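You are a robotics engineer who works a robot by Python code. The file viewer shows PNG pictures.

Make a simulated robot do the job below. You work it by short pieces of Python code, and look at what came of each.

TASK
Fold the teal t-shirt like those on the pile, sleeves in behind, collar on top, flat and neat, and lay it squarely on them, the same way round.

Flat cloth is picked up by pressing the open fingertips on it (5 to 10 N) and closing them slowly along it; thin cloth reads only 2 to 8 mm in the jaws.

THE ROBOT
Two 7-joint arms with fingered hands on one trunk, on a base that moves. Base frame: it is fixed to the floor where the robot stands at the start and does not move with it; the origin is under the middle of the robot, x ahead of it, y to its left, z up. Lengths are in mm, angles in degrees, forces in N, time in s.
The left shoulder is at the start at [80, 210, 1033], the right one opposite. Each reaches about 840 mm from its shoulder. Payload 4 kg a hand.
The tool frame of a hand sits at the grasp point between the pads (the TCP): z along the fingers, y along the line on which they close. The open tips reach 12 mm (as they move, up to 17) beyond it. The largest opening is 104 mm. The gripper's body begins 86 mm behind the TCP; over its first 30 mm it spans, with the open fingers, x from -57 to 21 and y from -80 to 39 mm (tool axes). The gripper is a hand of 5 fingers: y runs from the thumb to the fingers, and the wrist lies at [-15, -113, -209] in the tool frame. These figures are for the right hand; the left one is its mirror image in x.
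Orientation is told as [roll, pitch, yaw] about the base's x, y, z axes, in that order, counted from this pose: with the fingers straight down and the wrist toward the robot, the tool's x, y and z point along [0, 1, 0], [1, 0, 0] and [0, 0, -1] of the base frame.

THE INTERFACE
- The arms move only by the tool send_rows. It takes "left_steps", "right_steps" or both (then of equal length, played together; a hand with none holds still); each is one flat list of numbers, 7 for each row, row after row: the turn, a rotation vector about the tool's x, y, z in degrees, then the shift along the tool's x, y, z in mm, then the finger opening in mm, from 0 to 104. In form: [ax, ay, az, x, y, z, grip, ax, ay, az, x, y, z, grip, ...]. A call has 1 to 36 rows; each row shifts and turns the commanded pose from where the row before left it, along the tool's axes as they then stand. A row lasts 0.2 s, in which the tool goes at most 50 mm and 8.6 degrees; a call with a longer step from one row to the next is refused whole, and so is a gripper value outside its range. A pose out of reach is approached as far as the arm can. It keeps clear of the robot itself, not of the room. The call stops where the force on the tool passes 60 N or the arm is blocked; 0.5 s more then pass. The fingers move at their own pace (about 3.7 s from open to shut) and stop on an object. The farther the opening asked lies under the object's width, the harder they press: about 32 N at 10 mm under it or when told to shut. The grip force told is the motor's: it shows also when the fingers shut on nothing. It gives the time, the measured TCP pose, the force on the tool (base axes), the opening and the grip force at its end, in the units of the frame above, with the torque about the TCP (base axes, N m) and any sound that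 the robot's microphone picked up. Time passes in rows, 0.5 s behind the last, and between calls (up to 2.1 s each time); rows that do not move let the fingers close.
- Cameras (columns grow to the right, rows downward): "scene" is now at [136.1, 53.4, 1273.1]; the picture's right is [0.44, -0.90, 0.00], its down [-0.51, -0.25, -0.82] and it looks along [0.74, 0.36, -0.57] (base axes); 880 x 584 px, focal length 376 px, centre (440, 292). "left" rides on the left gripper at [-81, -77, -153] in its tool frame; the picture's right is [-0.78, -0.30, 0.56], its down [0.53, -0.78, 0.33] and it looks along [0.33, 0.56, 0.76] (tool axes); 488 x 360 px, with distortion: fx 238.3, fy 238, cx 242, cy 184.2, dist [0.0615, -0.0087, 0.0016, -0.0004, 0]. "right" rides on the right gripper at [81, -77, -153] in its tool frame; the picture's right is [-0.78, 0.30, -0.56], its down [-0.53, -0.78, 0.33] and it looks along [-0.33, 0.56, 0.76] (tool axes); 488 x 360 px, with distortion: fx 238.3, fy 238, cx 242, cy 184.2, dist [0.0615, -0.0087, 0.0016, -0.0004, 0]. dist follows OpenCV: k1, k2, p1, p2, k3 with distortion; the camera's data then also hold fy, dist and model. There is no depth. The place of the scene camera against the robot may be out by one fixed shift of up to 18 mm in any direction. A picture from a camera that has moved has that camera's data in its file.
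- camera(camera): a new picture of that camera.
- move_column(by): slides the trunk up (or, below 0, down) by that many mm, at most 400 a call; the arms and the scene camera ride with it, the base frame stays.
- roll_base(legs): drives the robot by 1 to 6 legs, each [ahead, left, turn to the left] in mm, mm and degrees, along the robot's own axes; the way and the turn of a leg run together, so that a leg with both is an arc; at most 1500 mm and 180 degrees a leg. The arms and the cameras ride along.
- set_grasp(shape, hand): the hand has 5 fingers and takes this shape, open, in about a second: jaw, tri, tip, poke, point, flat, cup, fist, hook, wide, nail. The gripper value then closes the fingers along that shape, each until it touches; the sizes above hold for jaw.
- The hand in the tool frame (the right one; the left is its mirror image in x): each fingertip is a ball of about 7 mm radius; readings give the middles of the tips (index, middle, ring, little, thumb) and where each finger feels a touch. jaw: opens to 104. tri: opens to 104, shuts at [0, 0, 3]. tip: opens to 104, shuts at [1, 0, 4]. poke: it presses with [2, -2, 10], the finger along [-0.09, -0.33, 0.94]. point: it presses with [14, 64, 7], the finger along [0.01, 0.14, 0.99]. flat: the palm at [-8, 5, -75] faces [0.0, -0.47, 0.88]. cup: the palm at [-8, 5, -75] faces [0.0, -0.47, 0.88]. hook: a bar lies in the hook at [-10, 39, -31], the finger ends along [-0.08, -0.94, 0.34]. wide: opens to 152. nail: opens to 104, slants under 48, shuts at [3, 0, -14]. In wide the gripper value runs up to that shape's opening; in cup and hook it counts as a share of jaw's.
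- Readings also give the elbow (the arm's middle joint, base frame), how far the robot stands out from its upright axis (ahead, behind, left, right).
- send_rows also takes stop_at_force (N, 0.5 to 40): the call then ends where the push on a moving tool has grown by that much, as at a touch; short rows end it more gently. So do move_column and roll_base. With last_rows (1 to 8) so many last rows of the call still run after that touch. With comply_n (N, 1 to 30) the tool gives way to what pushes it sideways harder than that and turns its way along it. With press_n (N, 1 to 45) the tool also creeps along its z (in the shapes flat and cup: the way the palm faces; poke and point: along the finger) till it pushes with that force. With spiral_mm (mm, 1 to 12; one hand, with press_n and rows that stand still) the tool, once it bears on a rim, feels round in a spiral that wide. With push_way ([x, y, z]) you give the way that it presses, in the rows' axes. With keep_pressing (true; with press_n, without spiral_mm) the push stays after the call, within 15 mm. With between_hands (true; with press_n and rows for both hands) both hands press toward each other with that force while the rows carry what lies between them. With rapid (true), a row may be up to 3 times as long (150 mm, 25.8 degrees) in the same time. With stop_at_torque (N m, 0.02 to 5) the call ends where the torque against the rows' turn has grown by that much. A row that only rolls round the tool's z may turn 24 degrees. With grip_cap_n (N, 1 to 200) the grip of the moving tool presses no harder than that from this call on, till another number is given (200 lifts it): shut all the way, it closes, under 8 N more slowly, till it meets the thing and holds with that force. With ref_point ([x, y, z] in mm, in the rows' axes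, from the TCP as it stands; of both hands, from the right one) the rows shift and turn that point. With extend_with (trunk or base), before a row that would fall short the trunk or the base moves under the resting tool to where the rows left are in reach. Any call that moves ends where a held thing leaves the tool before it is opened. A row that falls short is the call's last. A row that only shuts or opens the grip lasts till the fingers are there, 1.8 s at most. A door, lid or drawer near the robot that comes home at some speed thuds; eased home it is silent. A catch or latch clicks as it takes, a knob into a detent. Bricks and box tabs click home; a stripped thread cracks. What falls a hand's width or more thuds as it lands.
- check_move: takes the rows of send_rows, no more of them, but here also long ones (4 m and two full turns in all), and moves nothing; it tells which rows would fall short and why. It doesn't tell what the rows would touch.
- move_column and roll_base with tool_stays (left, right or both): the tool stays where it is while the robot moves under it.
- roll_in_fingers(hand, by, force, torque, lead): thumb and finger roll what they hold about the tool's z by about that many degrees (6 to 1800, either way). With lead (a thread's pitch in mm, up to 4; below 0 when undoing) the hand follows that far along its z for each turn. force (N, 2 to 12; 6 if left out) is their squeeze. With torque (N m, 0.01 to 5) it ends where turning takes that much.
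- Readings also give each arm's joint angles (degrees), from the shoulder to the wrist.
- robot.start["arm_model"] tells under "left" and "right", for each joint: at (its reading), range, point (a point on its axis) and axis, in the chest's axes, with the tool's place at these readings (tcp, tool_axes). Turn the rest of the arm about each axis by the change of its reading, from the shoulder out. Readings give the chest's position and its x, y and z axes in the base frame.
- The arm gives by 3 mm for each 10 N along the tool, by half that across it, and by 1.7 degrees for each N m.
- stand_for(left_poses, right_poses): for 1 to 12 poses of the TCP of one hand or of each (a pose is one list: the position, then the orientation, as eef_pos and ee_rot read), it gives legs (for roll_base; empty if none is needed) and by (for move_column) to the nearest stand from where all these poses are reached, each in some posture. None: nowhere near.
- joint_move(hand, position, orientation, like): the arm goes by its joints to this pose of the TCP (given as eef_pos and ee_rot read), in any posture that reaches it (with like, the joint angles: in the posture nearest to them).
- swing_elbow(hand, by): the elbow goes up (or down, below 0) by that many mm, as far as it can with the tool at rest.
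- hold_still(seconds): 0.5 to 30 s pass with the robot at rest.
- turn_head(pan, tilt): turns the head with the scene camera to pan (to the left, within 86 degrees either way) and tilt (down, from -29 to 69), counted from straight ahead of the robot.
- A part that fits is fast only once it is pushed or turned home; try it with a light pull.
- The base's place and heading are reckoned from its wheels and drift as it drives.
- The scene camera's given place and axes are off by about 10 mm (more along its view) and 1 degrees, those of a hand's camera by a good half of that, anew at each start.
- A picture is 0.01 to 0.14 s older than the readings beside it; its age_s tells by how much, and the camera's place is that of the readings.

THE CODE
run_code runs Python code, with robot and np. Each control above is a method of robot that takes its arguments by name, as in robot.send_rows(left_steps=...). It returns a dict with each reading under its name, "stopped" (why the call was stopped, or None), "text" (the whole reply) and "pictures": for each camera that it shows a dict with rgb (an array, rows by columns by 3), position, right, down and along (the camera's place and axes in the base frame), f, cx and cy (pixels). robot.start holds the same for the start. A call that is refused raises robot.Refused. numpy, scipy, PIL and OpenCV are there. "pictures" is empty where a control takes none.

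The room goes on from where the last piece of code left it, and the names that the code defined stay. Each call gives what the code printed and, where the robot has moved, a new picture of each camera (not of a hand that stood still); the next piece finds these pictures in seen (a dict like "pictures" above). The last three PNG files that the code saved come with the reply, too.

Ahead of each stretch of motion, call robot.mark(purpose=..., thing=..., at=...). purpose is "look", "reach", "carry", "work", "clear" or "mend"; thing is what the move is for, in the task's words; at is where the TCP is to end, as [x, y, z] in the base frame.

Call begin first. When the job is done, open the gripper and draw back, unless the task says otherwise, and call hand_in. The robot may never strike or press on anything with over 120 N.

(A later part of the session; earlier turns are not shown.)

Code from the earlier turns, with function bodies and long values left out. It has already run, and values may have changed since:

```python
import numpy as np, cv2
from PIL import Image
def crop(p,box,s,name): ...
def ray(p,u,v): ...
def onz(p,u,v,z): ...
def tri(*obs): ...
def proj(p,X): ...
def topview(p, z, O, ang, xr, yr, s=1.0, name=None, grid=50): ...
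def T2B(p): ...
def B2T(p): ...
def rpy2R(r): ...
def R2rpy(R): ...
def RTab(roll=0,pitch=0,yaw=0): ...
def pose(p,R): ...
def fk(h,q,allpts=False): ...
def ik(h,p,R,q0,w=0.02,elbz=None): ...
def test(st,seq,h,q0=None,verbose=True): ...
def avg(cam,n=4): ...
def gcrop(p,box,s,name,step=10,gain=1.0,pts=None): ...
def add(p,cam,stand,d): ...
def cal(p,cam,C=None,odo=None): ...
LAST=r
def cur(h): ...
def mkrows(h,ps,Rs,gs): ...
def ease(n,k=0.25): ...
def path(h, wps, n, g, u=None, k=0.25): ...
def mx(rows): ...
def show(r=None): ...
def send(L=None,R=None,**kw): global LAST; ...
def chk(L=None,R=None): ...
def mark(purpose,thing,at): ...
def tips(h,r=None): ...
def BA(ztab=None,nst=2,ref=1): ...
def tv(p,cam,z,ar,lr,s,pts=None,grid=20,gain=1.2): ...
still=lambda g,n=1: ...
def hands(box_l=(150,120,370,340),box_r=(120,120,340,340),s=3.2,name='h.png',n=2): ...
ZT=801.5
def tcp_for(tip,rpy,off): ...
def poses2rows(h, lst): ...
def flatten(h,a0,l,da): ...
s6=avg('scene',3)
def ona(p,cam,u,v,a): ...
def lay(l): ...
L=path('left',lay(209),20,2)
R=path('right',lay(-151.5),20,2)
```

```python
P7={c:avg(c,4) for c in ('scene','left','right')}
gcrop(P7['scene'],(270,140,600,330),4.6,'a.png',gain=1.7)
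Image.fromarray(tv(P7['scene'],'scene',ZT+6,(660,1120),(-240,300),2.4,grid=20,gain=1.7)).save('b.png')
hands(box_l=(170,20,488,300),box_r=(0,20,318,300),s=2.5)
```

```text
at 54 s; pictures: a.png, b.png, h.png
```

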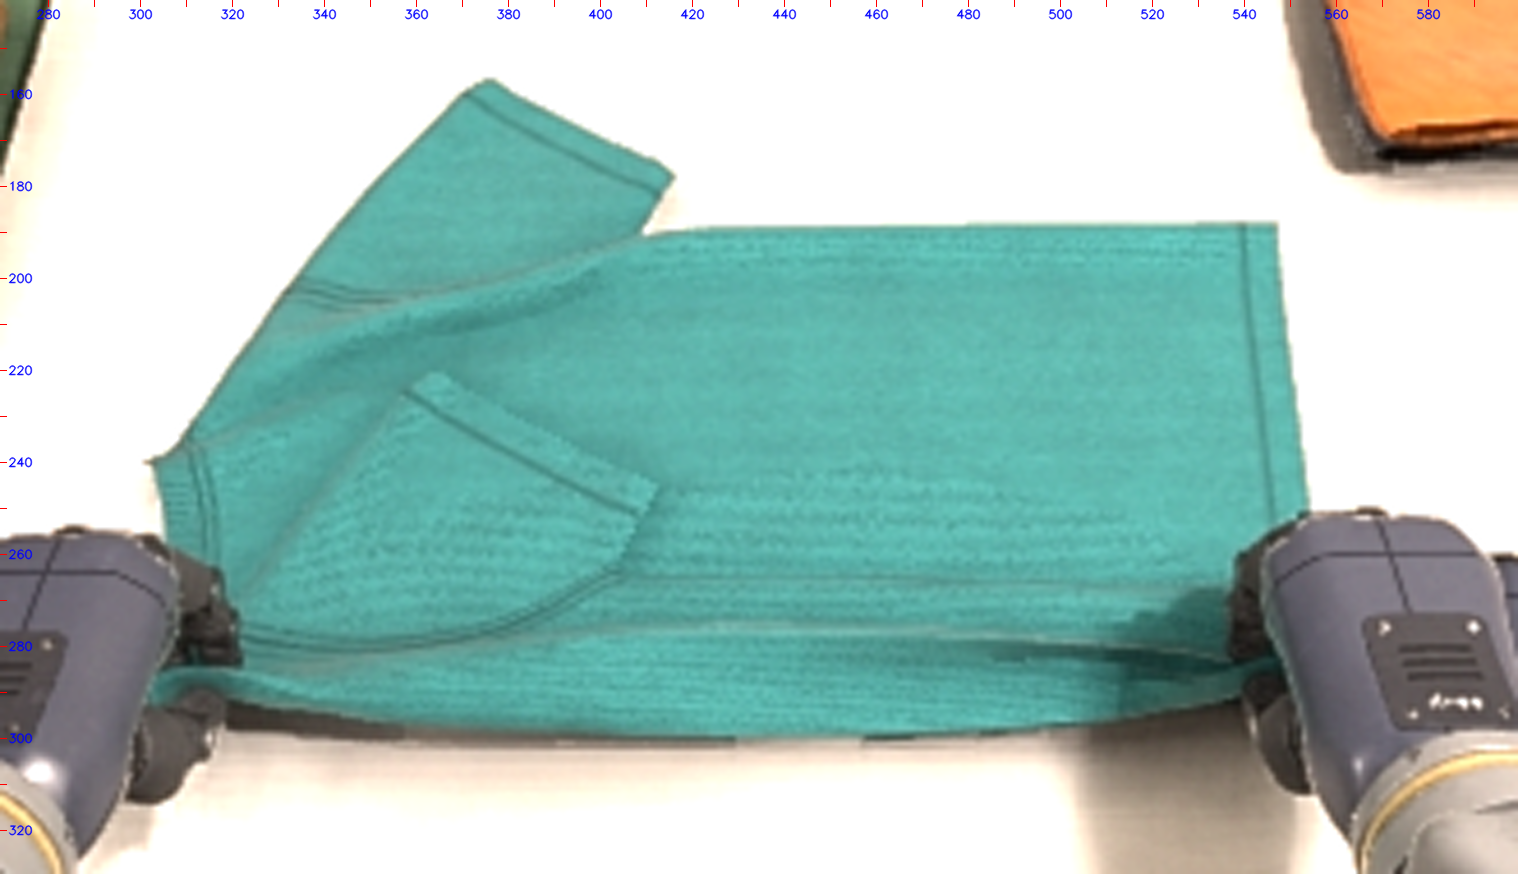

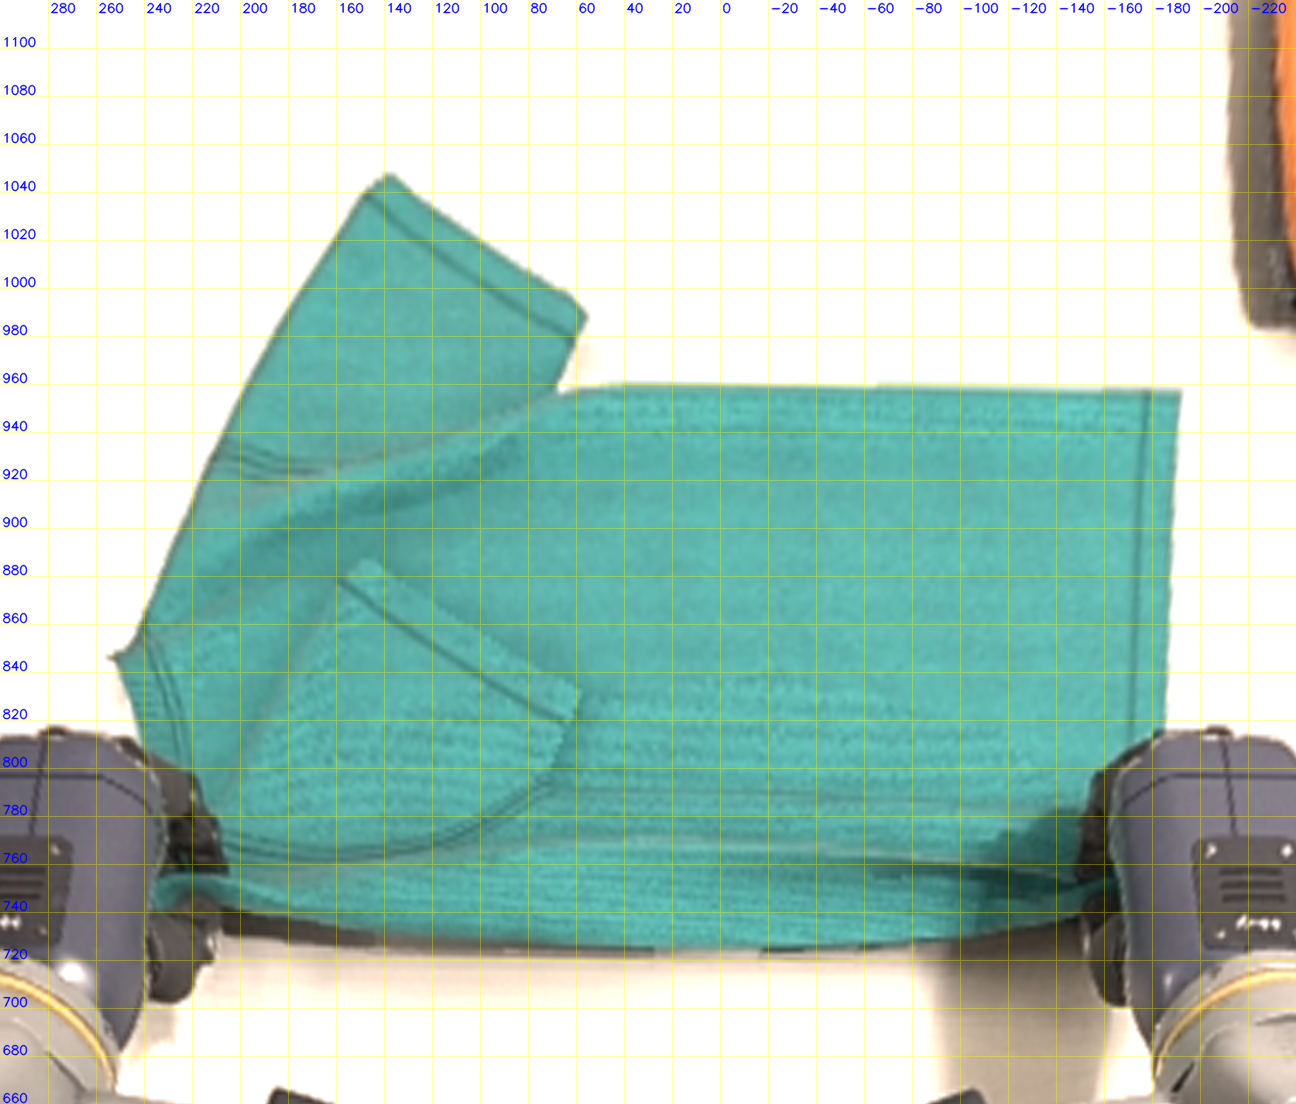

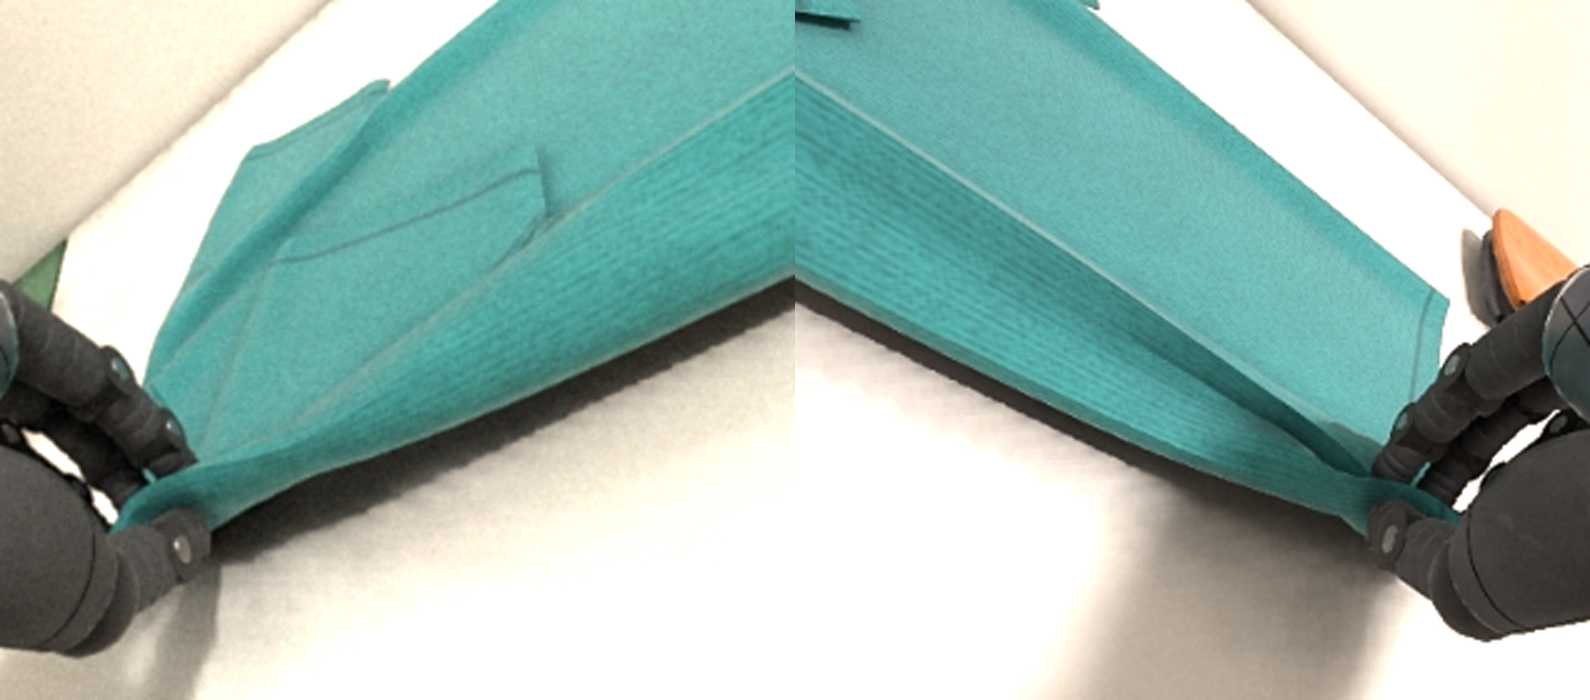

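```python
def rel1(h,l):
    lst=[];n=8
    for i in range(n):
        s=(i+1)/n;g=min(46,12+34*(i+1)/6);w=min(46,10+36*s);p=-22+12*s
        lst.append((tcp_for((743.5-8*s,l,833-8*s),(0,p,0),[0,7.5+w/2,3.5]),(0,p,0),g))
    return poses2rows(h,lst)
L=rel1('left',208);R=rel1('right',-151.8)
chk(L,R)
mark("clear","teal t-shirt",(705,208,824))
send(L,R)
hands(box_l=(170,20,488,340),box_r=(0,20,318,340),s=2.5)
```

```text
L max (np.float64(6.3), np.float64(1.5))
R max (np.float64(6.1), np.float64(1.5))
every row is in reach
left fingertips at the last pose, as now bent (base frame): [[590.0, 452.0, 821.0], [584.0, 468.0, 822.0], [573.0, 481.0, 823.0], [567.0, 495.0, 836.0], [574.0, 451.0, 821.0]]
right fingertips at the last pose, as now bent (base frame): [[720.0, 129.0, 822.0], [727.0, 113.0, 823.0], [729.0, 96.0, 825.0], [734.0, 82.0, 837.0], [706.0, 118.0, 822.0]]
t 56.5 stopped None chest [ 349.5    0.3 1151.3]
left [705.  208.4 824. ] [  0.2 -10.2  -0. ] F [ 1.5 -2.8 -0.8] w 45.1 gf 0.1 q [  88.   67. -134.  135.   -5.  -63.   77.] elb [ 425.  492. 1045.]
right [ 705.2 -152.2  823.9] [ -0.1 -10.    0.1] F [ 0.3 -1.1  1.1] w 44.4 gf 0.1 q [  72.   58. -132.  135.   -7.  -79.   82.] elb [ 498. -462. 1003.]
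at 56 s; pictures: scene, right, left, h.png
```

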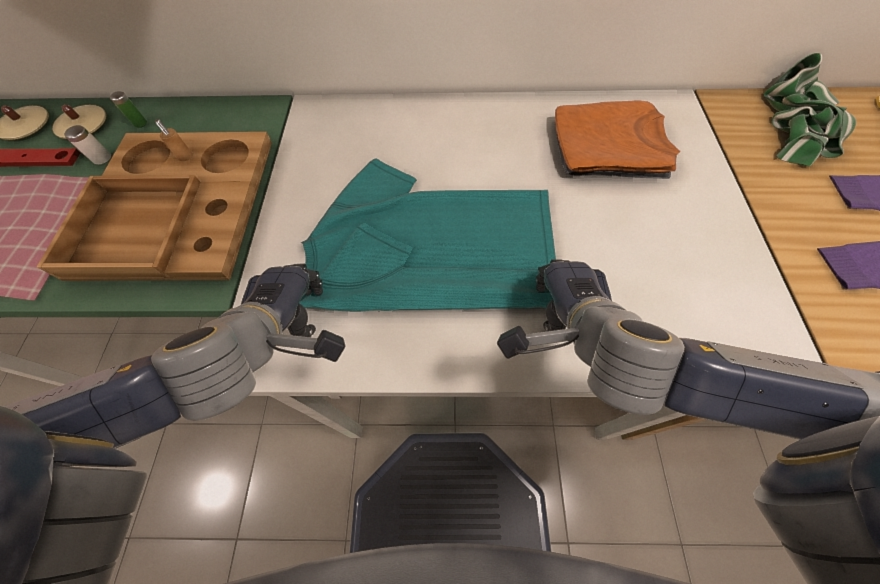

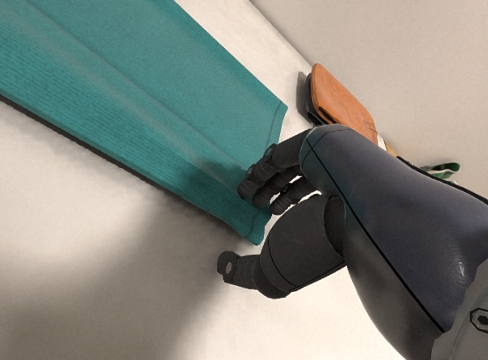

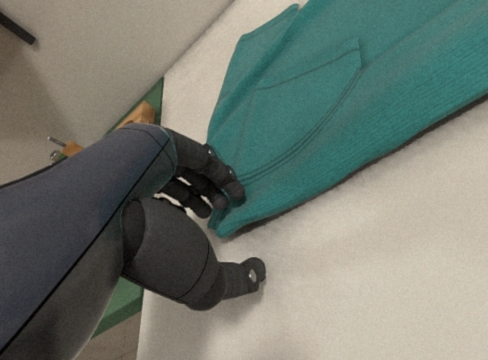

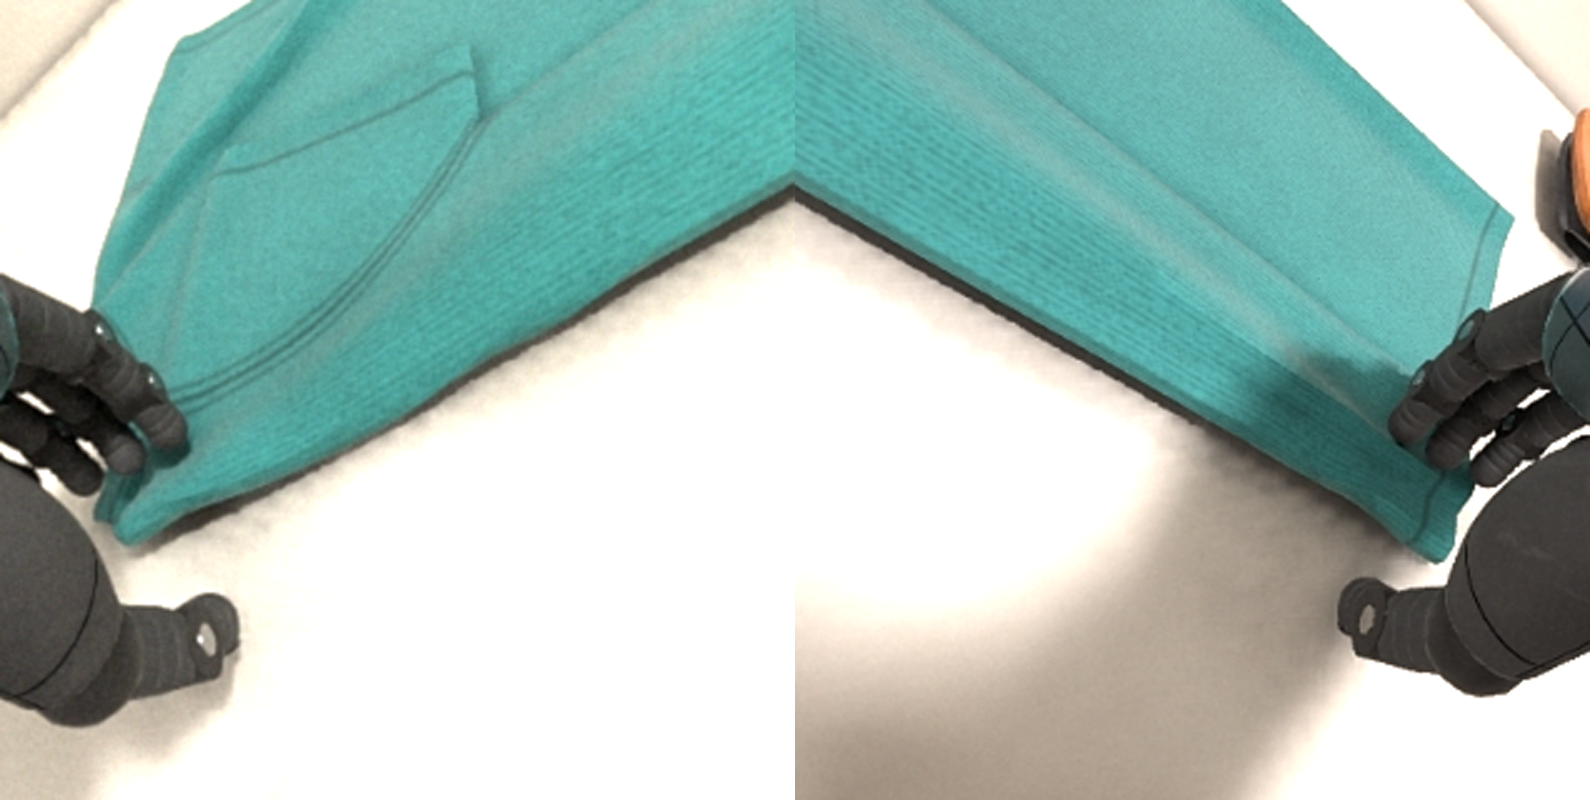

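```python
P8={c:avg(c,4) for c in ('scene','left','right')}
Image.fromarray(tv(P8['scene'],'scene',ZT+5,(660,1080),(-240,300),2.6,grid=20,gain=1.7)).save('b.png')
a=tv(P8['left'],'left',ZT+6,(660,1000),(0,280),2.6,gain=1.6);b=tv(P8['right'],'right',ZT+6,(660,1000),(-240,40),2.6,gain=1.3)
Image.fromarray(np.hstack([a,b])).save('a.png')
```

```text
at 56 s; pictures: b.png, a.png
```

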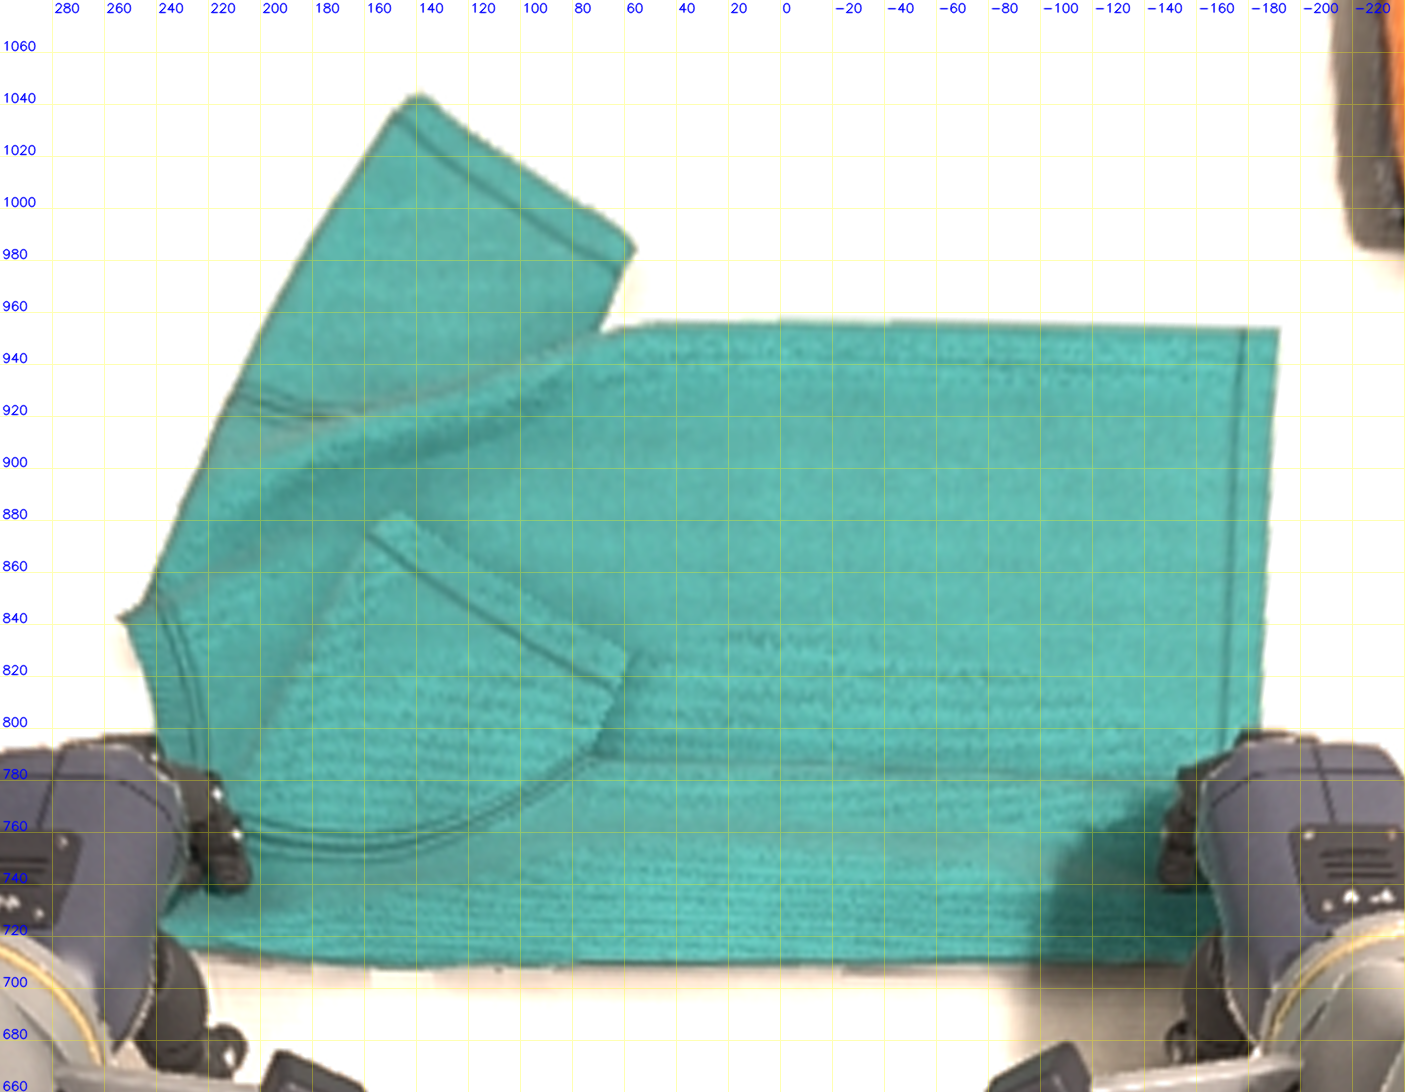

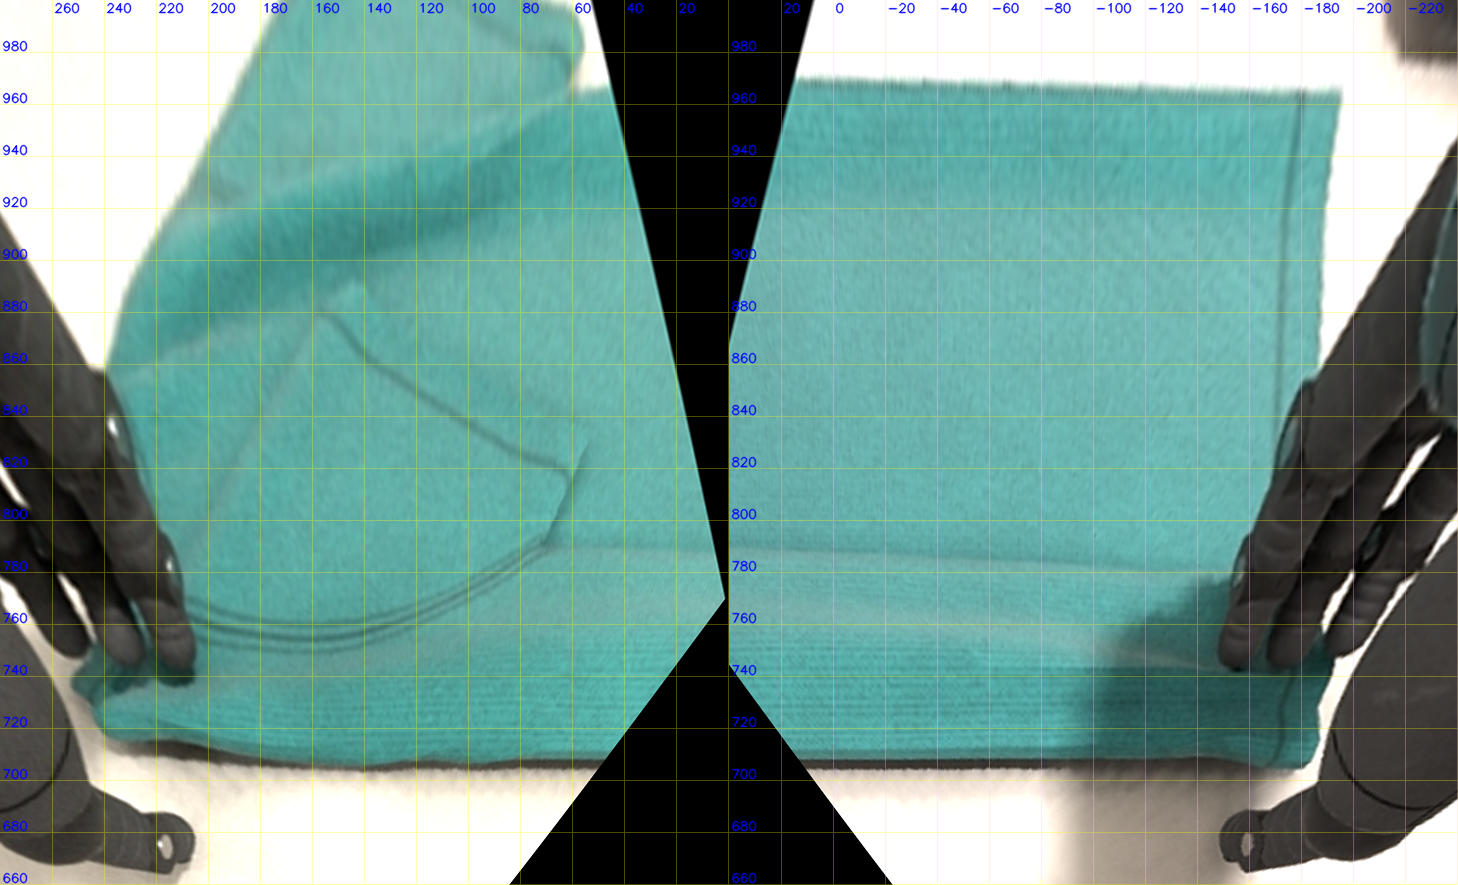

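```python
L=path('left',[((715,205,865),(0,-8,0)),((860,165,900),(0,-3,0)),((990,130,862),(0,0,0)),((1005,127,818),(0,0,0))],13,46)
R=path('right',[((715,-152,865),(0,-8,0)),((830,-157,895),(0,-3,0)),((932,-162,862),(0,0,0)),((941,-162,818),(0,0,0))],13,36)
chk(L,R)
mark("reach","teal t-shirt",(1005,127,813))
send(L,R)
hands(box_l=(150,100,390,340),box_r=(100,100,340,340),s=3.2)
```

```text
L max (np.float64(43.8), np.float64(1.2))
R max (np.float64(35.9), np.float64(1.3))
every row is in reach
left fingertips at the last pose, as now bent (base frame): [[917.0, 495.0, 813.0], [911.0, 511.0, 813.0], [905.0, 527.0, 816.0], [901.0, 541.0, 829.0], [858.0, 478.0, 814.0]]
right fingertips at the last pose, as now bent (base frame): [[961.0, 214.0, 813.0], [967.0, 198.0, 813.0], [973.0, 182.0, 817.0], [981.0, 171.0, 829.0], [906.0, 185.0, 814.0]]
t 59.5 stopped None chest [ 351.6   -0.  1151.4]
left [1005.5  126.4  816.8] [ 0.1  0.3 -0.2] F [ 0.5 -1.2 -0.2] w 45.1 gf 0.1 q [ 25.  72. -90.  65.  46. -56.  51.] elb [ 677.  352. 1062.]
right [ 941.3 -162.3  816.9] [-0.3  0.1  0. ] F [0.8 0.7 1.1] w 36.8 gf 0.2 q [ 40.  64. -87.  85.  36. -65.  50.] elb [ 621. -397. 1018.]
at 59 s; pictures: scene, right, left, h.png
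```

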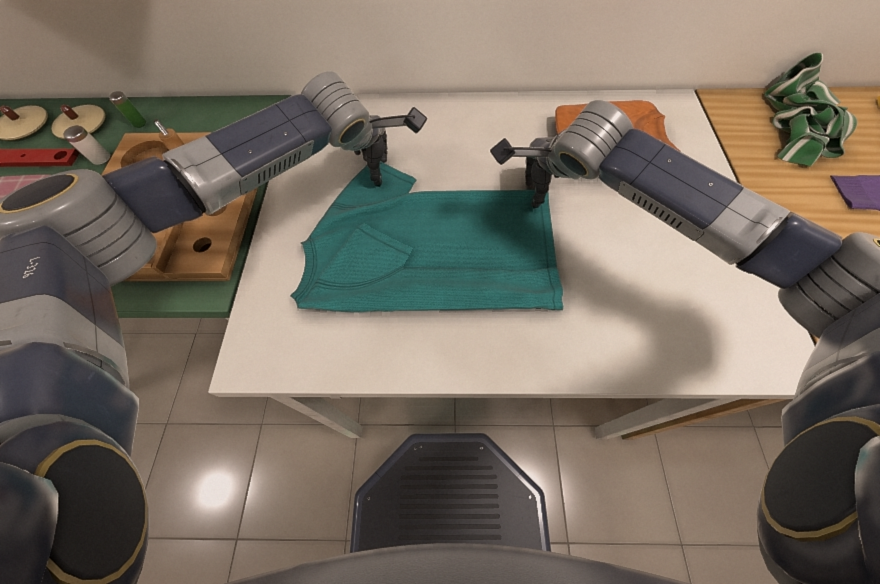

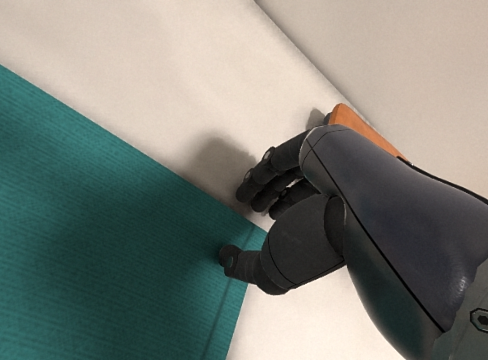

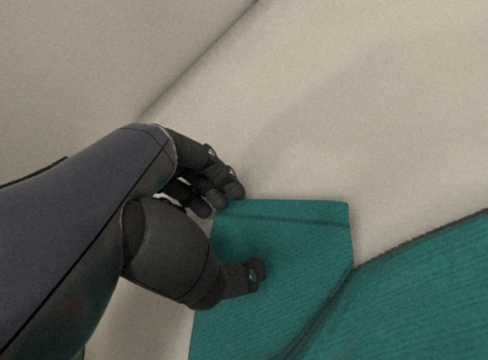

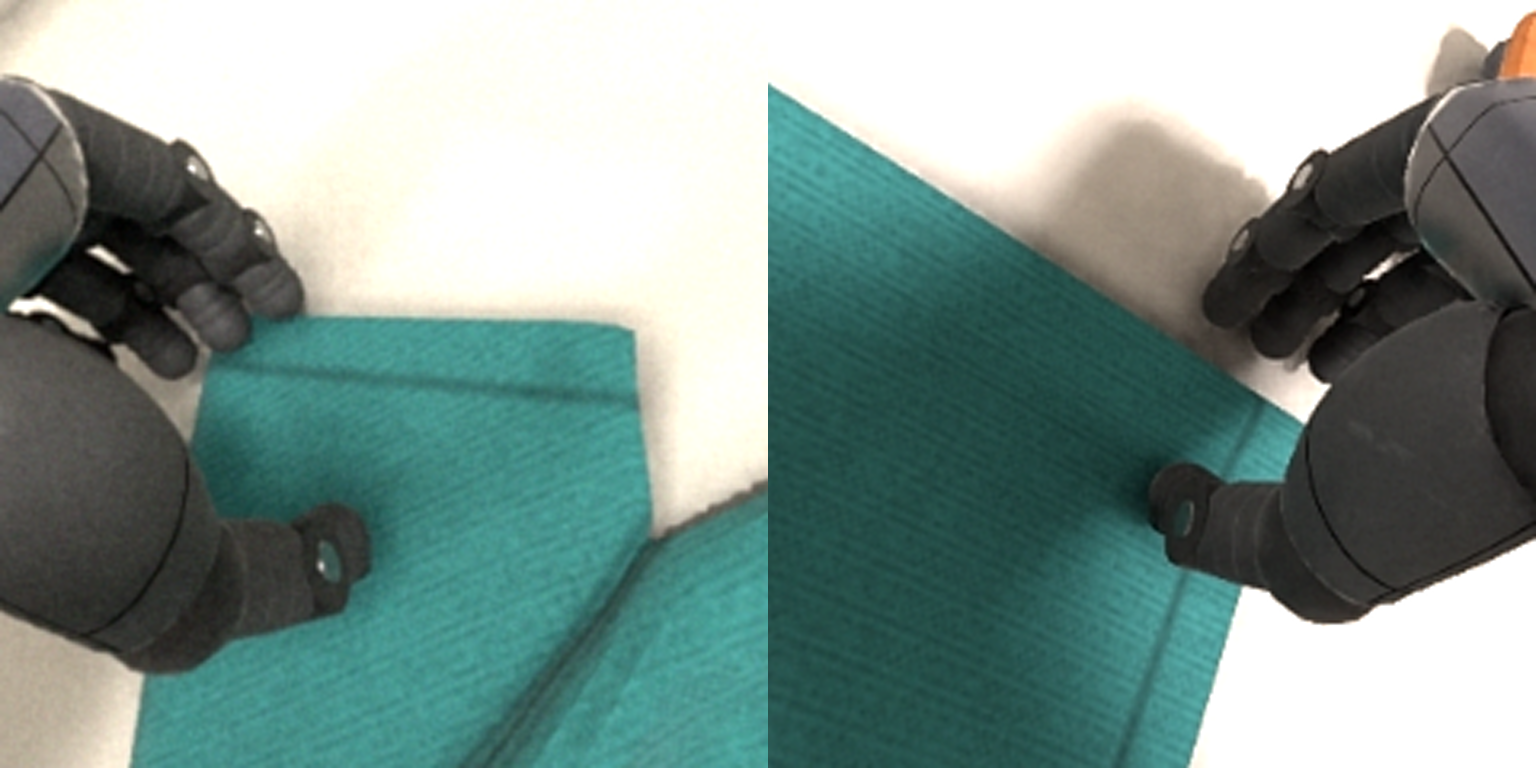

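```python
mark("work","teal t-shirt",(988,127,813))
def closing(w0,n,w1=10,dy=-0.45):
    out=[];w=w0;st=(w0-w1)/n
    for i in range(n):
        w-=st;out+=[0,0,0,0,dy*st,0,float(w)]
    return out
L=still(46,4)+closing(46,9)+still(10,1);R=still(36,4)+still(36,2)+closing(36,7)+still(10,1)
send(L,R,press_n=5,grip_cap_n=9)
print(LAST['left_fingertips'],LAST['right_fingertips'])
hands(box_l=(170,150,330,310),box_r=(160,150,320,310),s=4.6)
```

```text
t 62.8 stopped None chest [ 350.6   -0.  1151.4]
left [989.2 126.5 811.3] [ 0.2 -0.1 -0.3] F [1.3 1.9 6.8] w 15.6 gf 9.1 q [ 28.  71. -91.  70.  43. -57.  54.] elb [ 670.  360. 1054.]
right [ 929.  -162.9  810.6] [-0.3  0.1 -0.1] F [ 2.  -2.2  1.9] w 13.6 gf 9.3 q [ 42.  62. -88.  87.  34. -65.  51.] elb [ 614. -400. 1010.]
    right_touch: [[9.9, 11.2, 11.0], -, -, -, -]
[[-6.8, 12.5, 2.6], [10.8, 14.3, 2.0], [27.5, 12.6, 0.8], [43.4, 14.0, -12.0], [-0.9, -6.0, -0.1]] [[6.2, 10.5, 2.9], [-11.3, 11.8, 2.6], [-28.1, 9.7, 0.7], [-41.9, 12.0, -12.1], [0.9, -5.2, -0.3]]
at 63 s; pictures: scene, right, left, h.png
```

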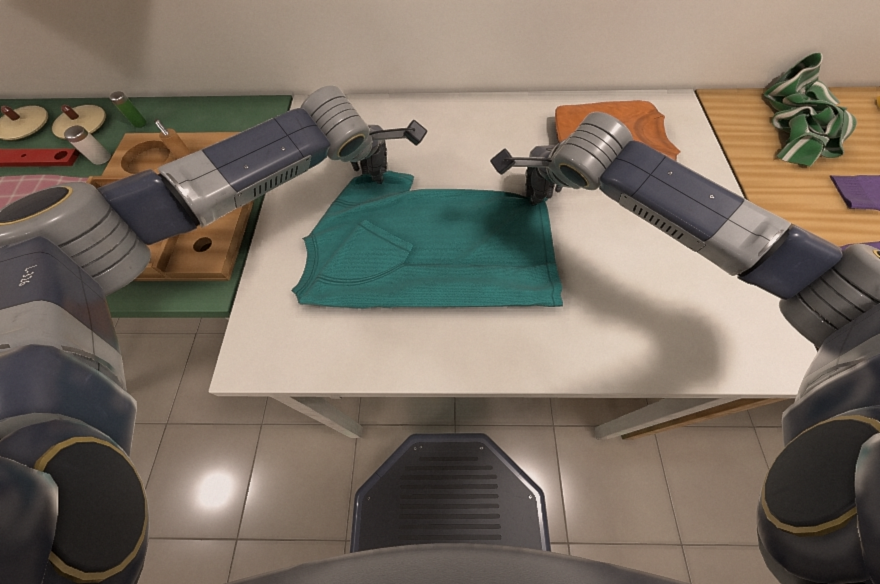

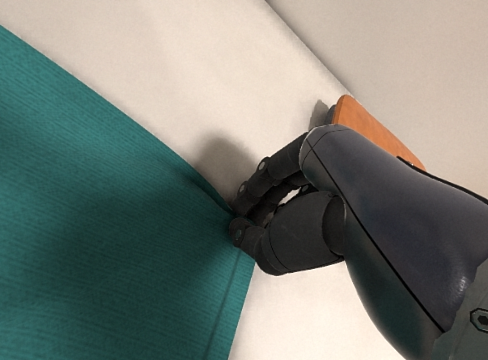

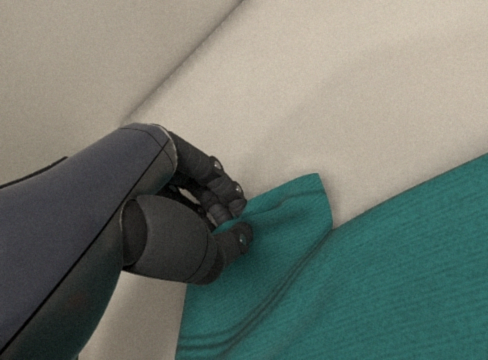

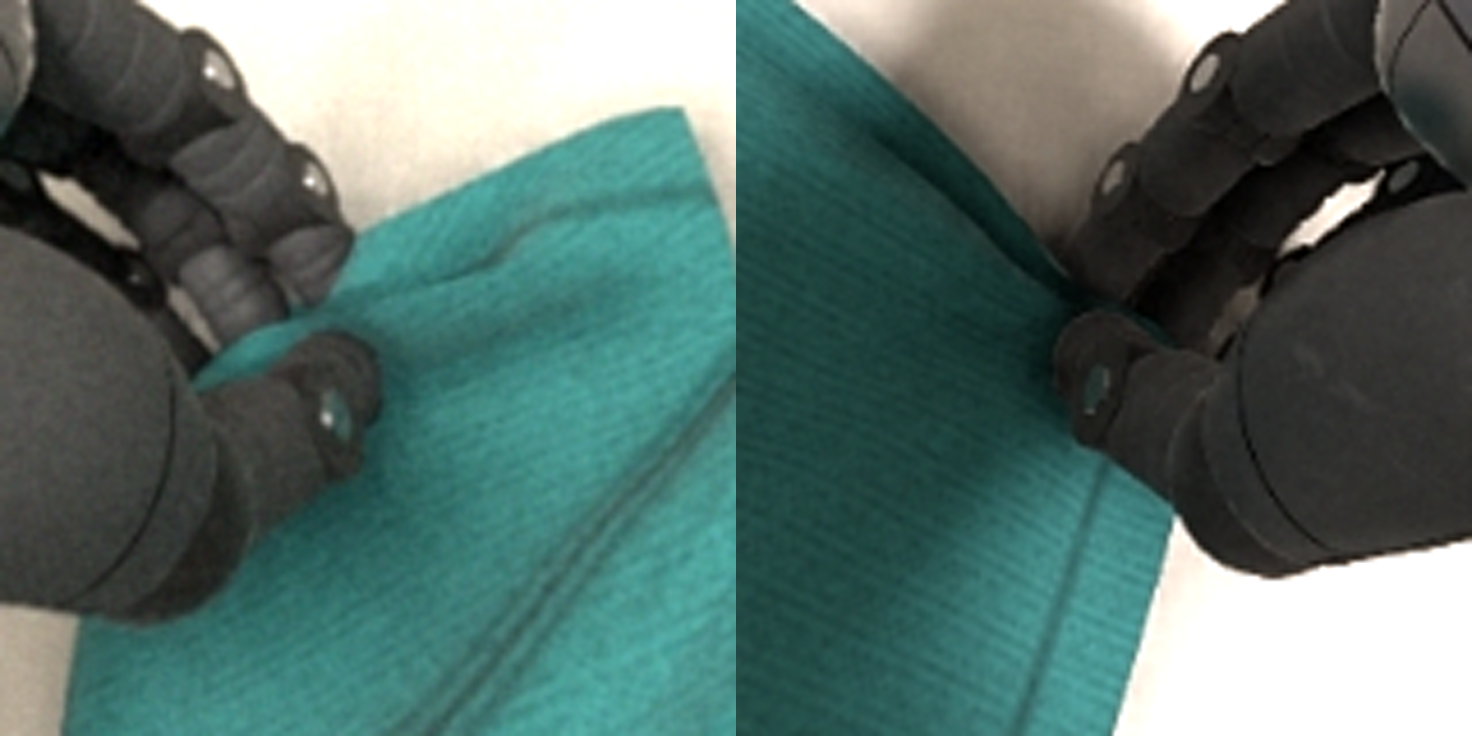

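```python
rows=still(6,1)+still(2,2)
send(rows,rows,press_n=2.5)
L=path('left',[((985,127,842),(0,0,0))],4,2);R=path('right',[((927,-162.5,829),(0,0,0))],4,2)
send(L,R)
print(LAST['left_fingertips'],LAST['right_fingertips'])
hands(box_l=(150,130,390,360),box_r=(100,130,340,360),s=3.2)
Image.fromarray(tv(avg('scene',3),'scene',ZT+5,(660,1080),(-240,300),2.6,grid=20,gain=1.7)).save('b.png')
```

```text
t 64.3 stopped None chest [ 350.8    0.  1151.4]
left [988.7 126.8 811.9] [ 0.1  0.2 -0.2] F [0.3 1.7 3. ] w 9.4 gf 8.9 q [ 28.  71. -91.  70.  43. -58.  53.] elb [ 669.  360. 1055.]
right [ 929.1 -162.7  811.1] [-0.3  0.1  0. ] F [ 1.7 -2.   2.4] w 7.8 gf 8.8 q [ 42.  62. -88.  87.  34. -65.  51.] elb [ 614. -400. 1011.]
    left_mean force: [0.02, 1.85, 3.94]
    right_mean force: [2.4, -1.2, 2.46]
    right_touch: [[8.9, 10.3, 10.7], -, -, -, -]
t 65.9 stopped None chest [ 351.5    0.  1151.4]
left [985.1 126.8 841.6] [ 0.1 -0.1  0.3] F [ 0.6 -0.7  1. ] w 7.6 gf 9.1 q [ 29.  73. -89.  74.  44. -62.  54.] elb [ 669.  367. 1065.]
right [ 927.1 -162.1  828. ] [0.2 0.2 0. ] F [ 1.2 -2.   2.1] w 7.4 gf 9.0 q [ 42.  63. -86.  89.  36. -67.  50.] elb [ 614. -404. 1016.]
[[-6.4, 10.5, 3.7], [11.0, 10.3, 3.6], [27.5, 5.6, 1.3], [42.4, 7.8, -12.2], [-1.3, -4.7, 1.6]] [[6.1, 10.0, 4.2], [-11.5, 8.6, 3.5], [-27.8, 5.1, 0.2], [-41.4, 8.3, -12.8], [0.9, -3.6, 0.6]]
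at 66 s; pictures: scene, right, left, h.png, b.png
```

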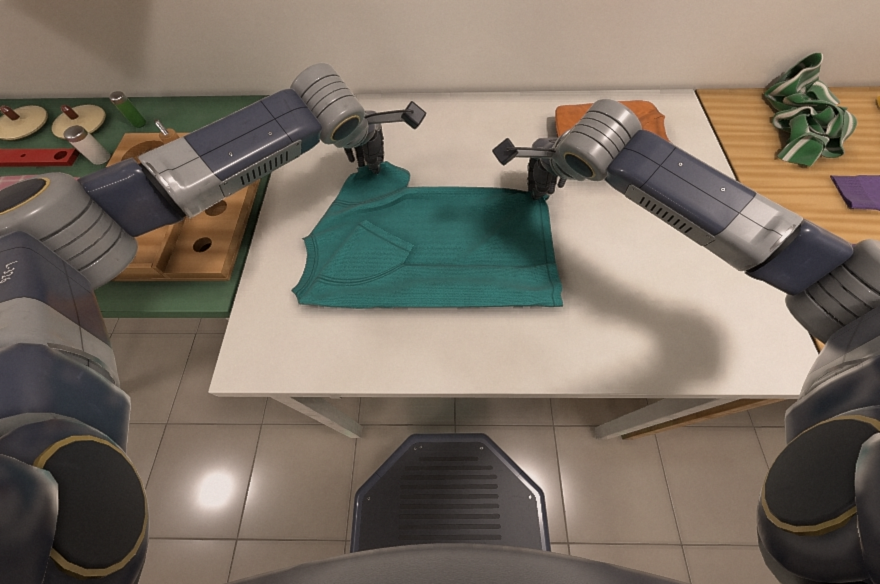

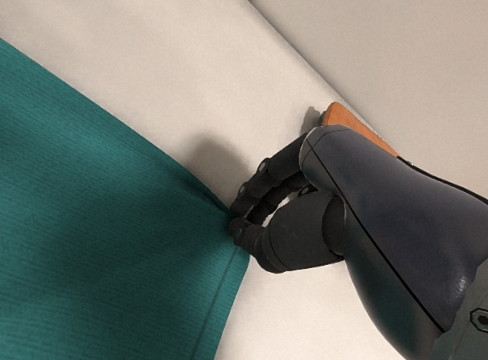

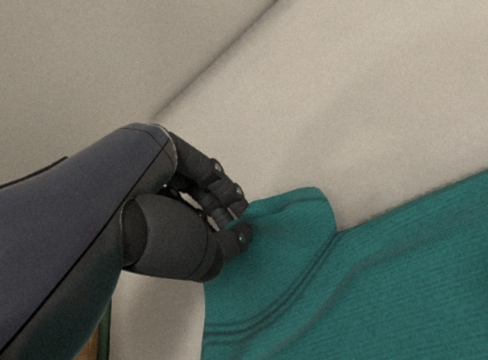

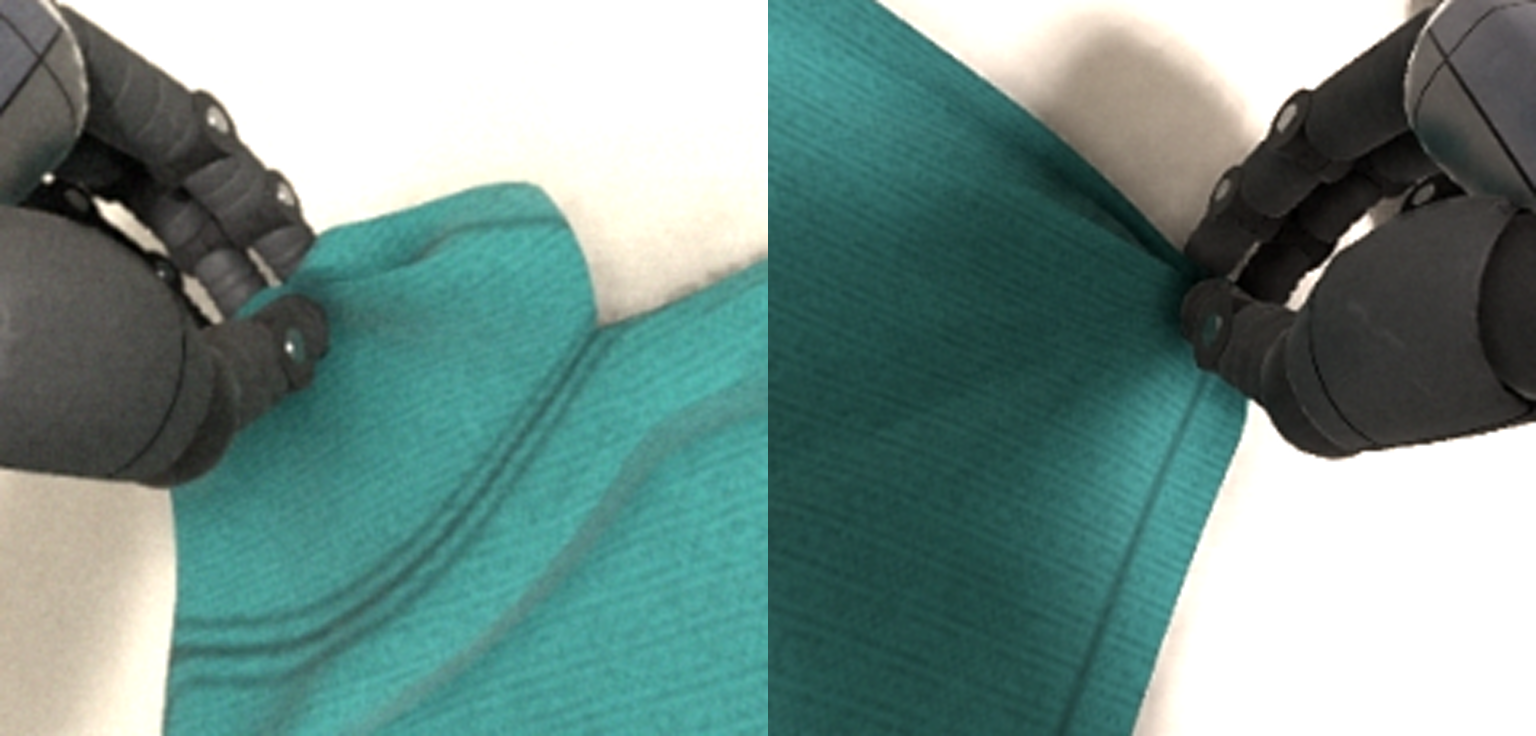

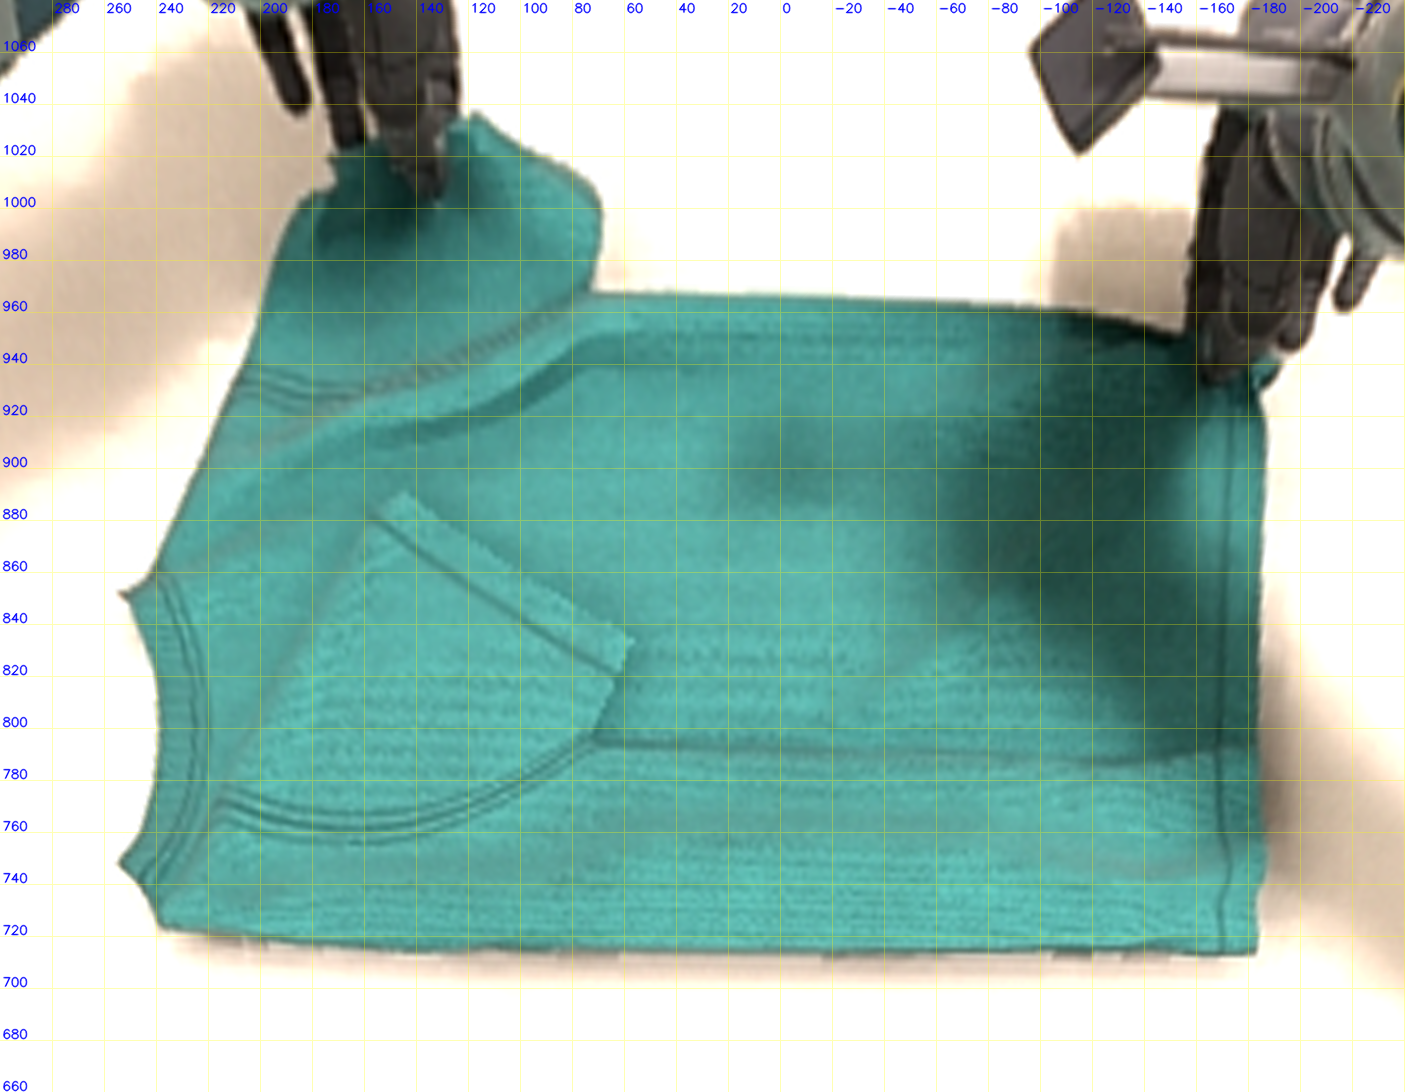

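```python
u=[0,.22,.45,.72,1]
L=path('left',[((950,128,882),(0,-3,0)),((892,129,901),(0,-8,0)),((830,129,876),(0,-14,0)),((796,129,832),(0,-18,0))],13,2,u=u)
R=path('right',[((913,-162,841),(0,-3,0)),((890,-162,847),(0,-8,0)),((867,-162,839),(0,-14,0)),((855,-162,826),(0,-18,0))],13,2,u=u)
chk(L,R)
mark("work","teal t-shirt",(796,129,832))
send(L,R)
hands(box_l=(170,20,488,340),box_r=(0,20,318,340),s=2.5)
Image.fromarray(tv(avg('scene',3),'scene',ZT+8,(660,1000),(-240,300),2.6,grid=20,gain=1.7)).save('b.png')
```

```text
L max (np.float64(27.1), np.float64(2.2))
R max (np.float64(10.5), np.float64(2.2))
every row is in reach
left fingertips at the last pose, as now bent (base frame): [[705.0, 413.0, 831.0], [697.0, 429.0, 832.0], [687.0, 442.0, 833.0], [680.0, 456.0, 845.0], [688.0, 412.0, 829.0]]
right fingertips at the last pose, as now bent (base frame): [[862.0, 175.0, 826.0], [867.0, 159.0, 825.0], [869.0, 141.0, 827.0], [873.0, 128.0, 839.0], [851.0, 165.0, 823.0]]
t 69.1 stopped None chest [ 350.2    0.1 1151.7]
left [795.6 129.  832. ] [ -0.4 -17.9   0.1] F [-2.  -0.5 -0.2] w 7.8 gf 8.8 q [  55.   61. -119.  122.   -5.  -75.   87.] elb [ 564.  439. 1014.]
right [ 854.6 -162.3  825.3] [  0.  -18.2  -0.1] F [ 0.2 -1.7  0.1] w 7.1 gf 9.2 q [  64.   50. -107.  112.   -1.  -63.   66.] elb [ 515. -428.  964.]
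at 69 s; pictures: scene, right, left, h.png, b.png
```

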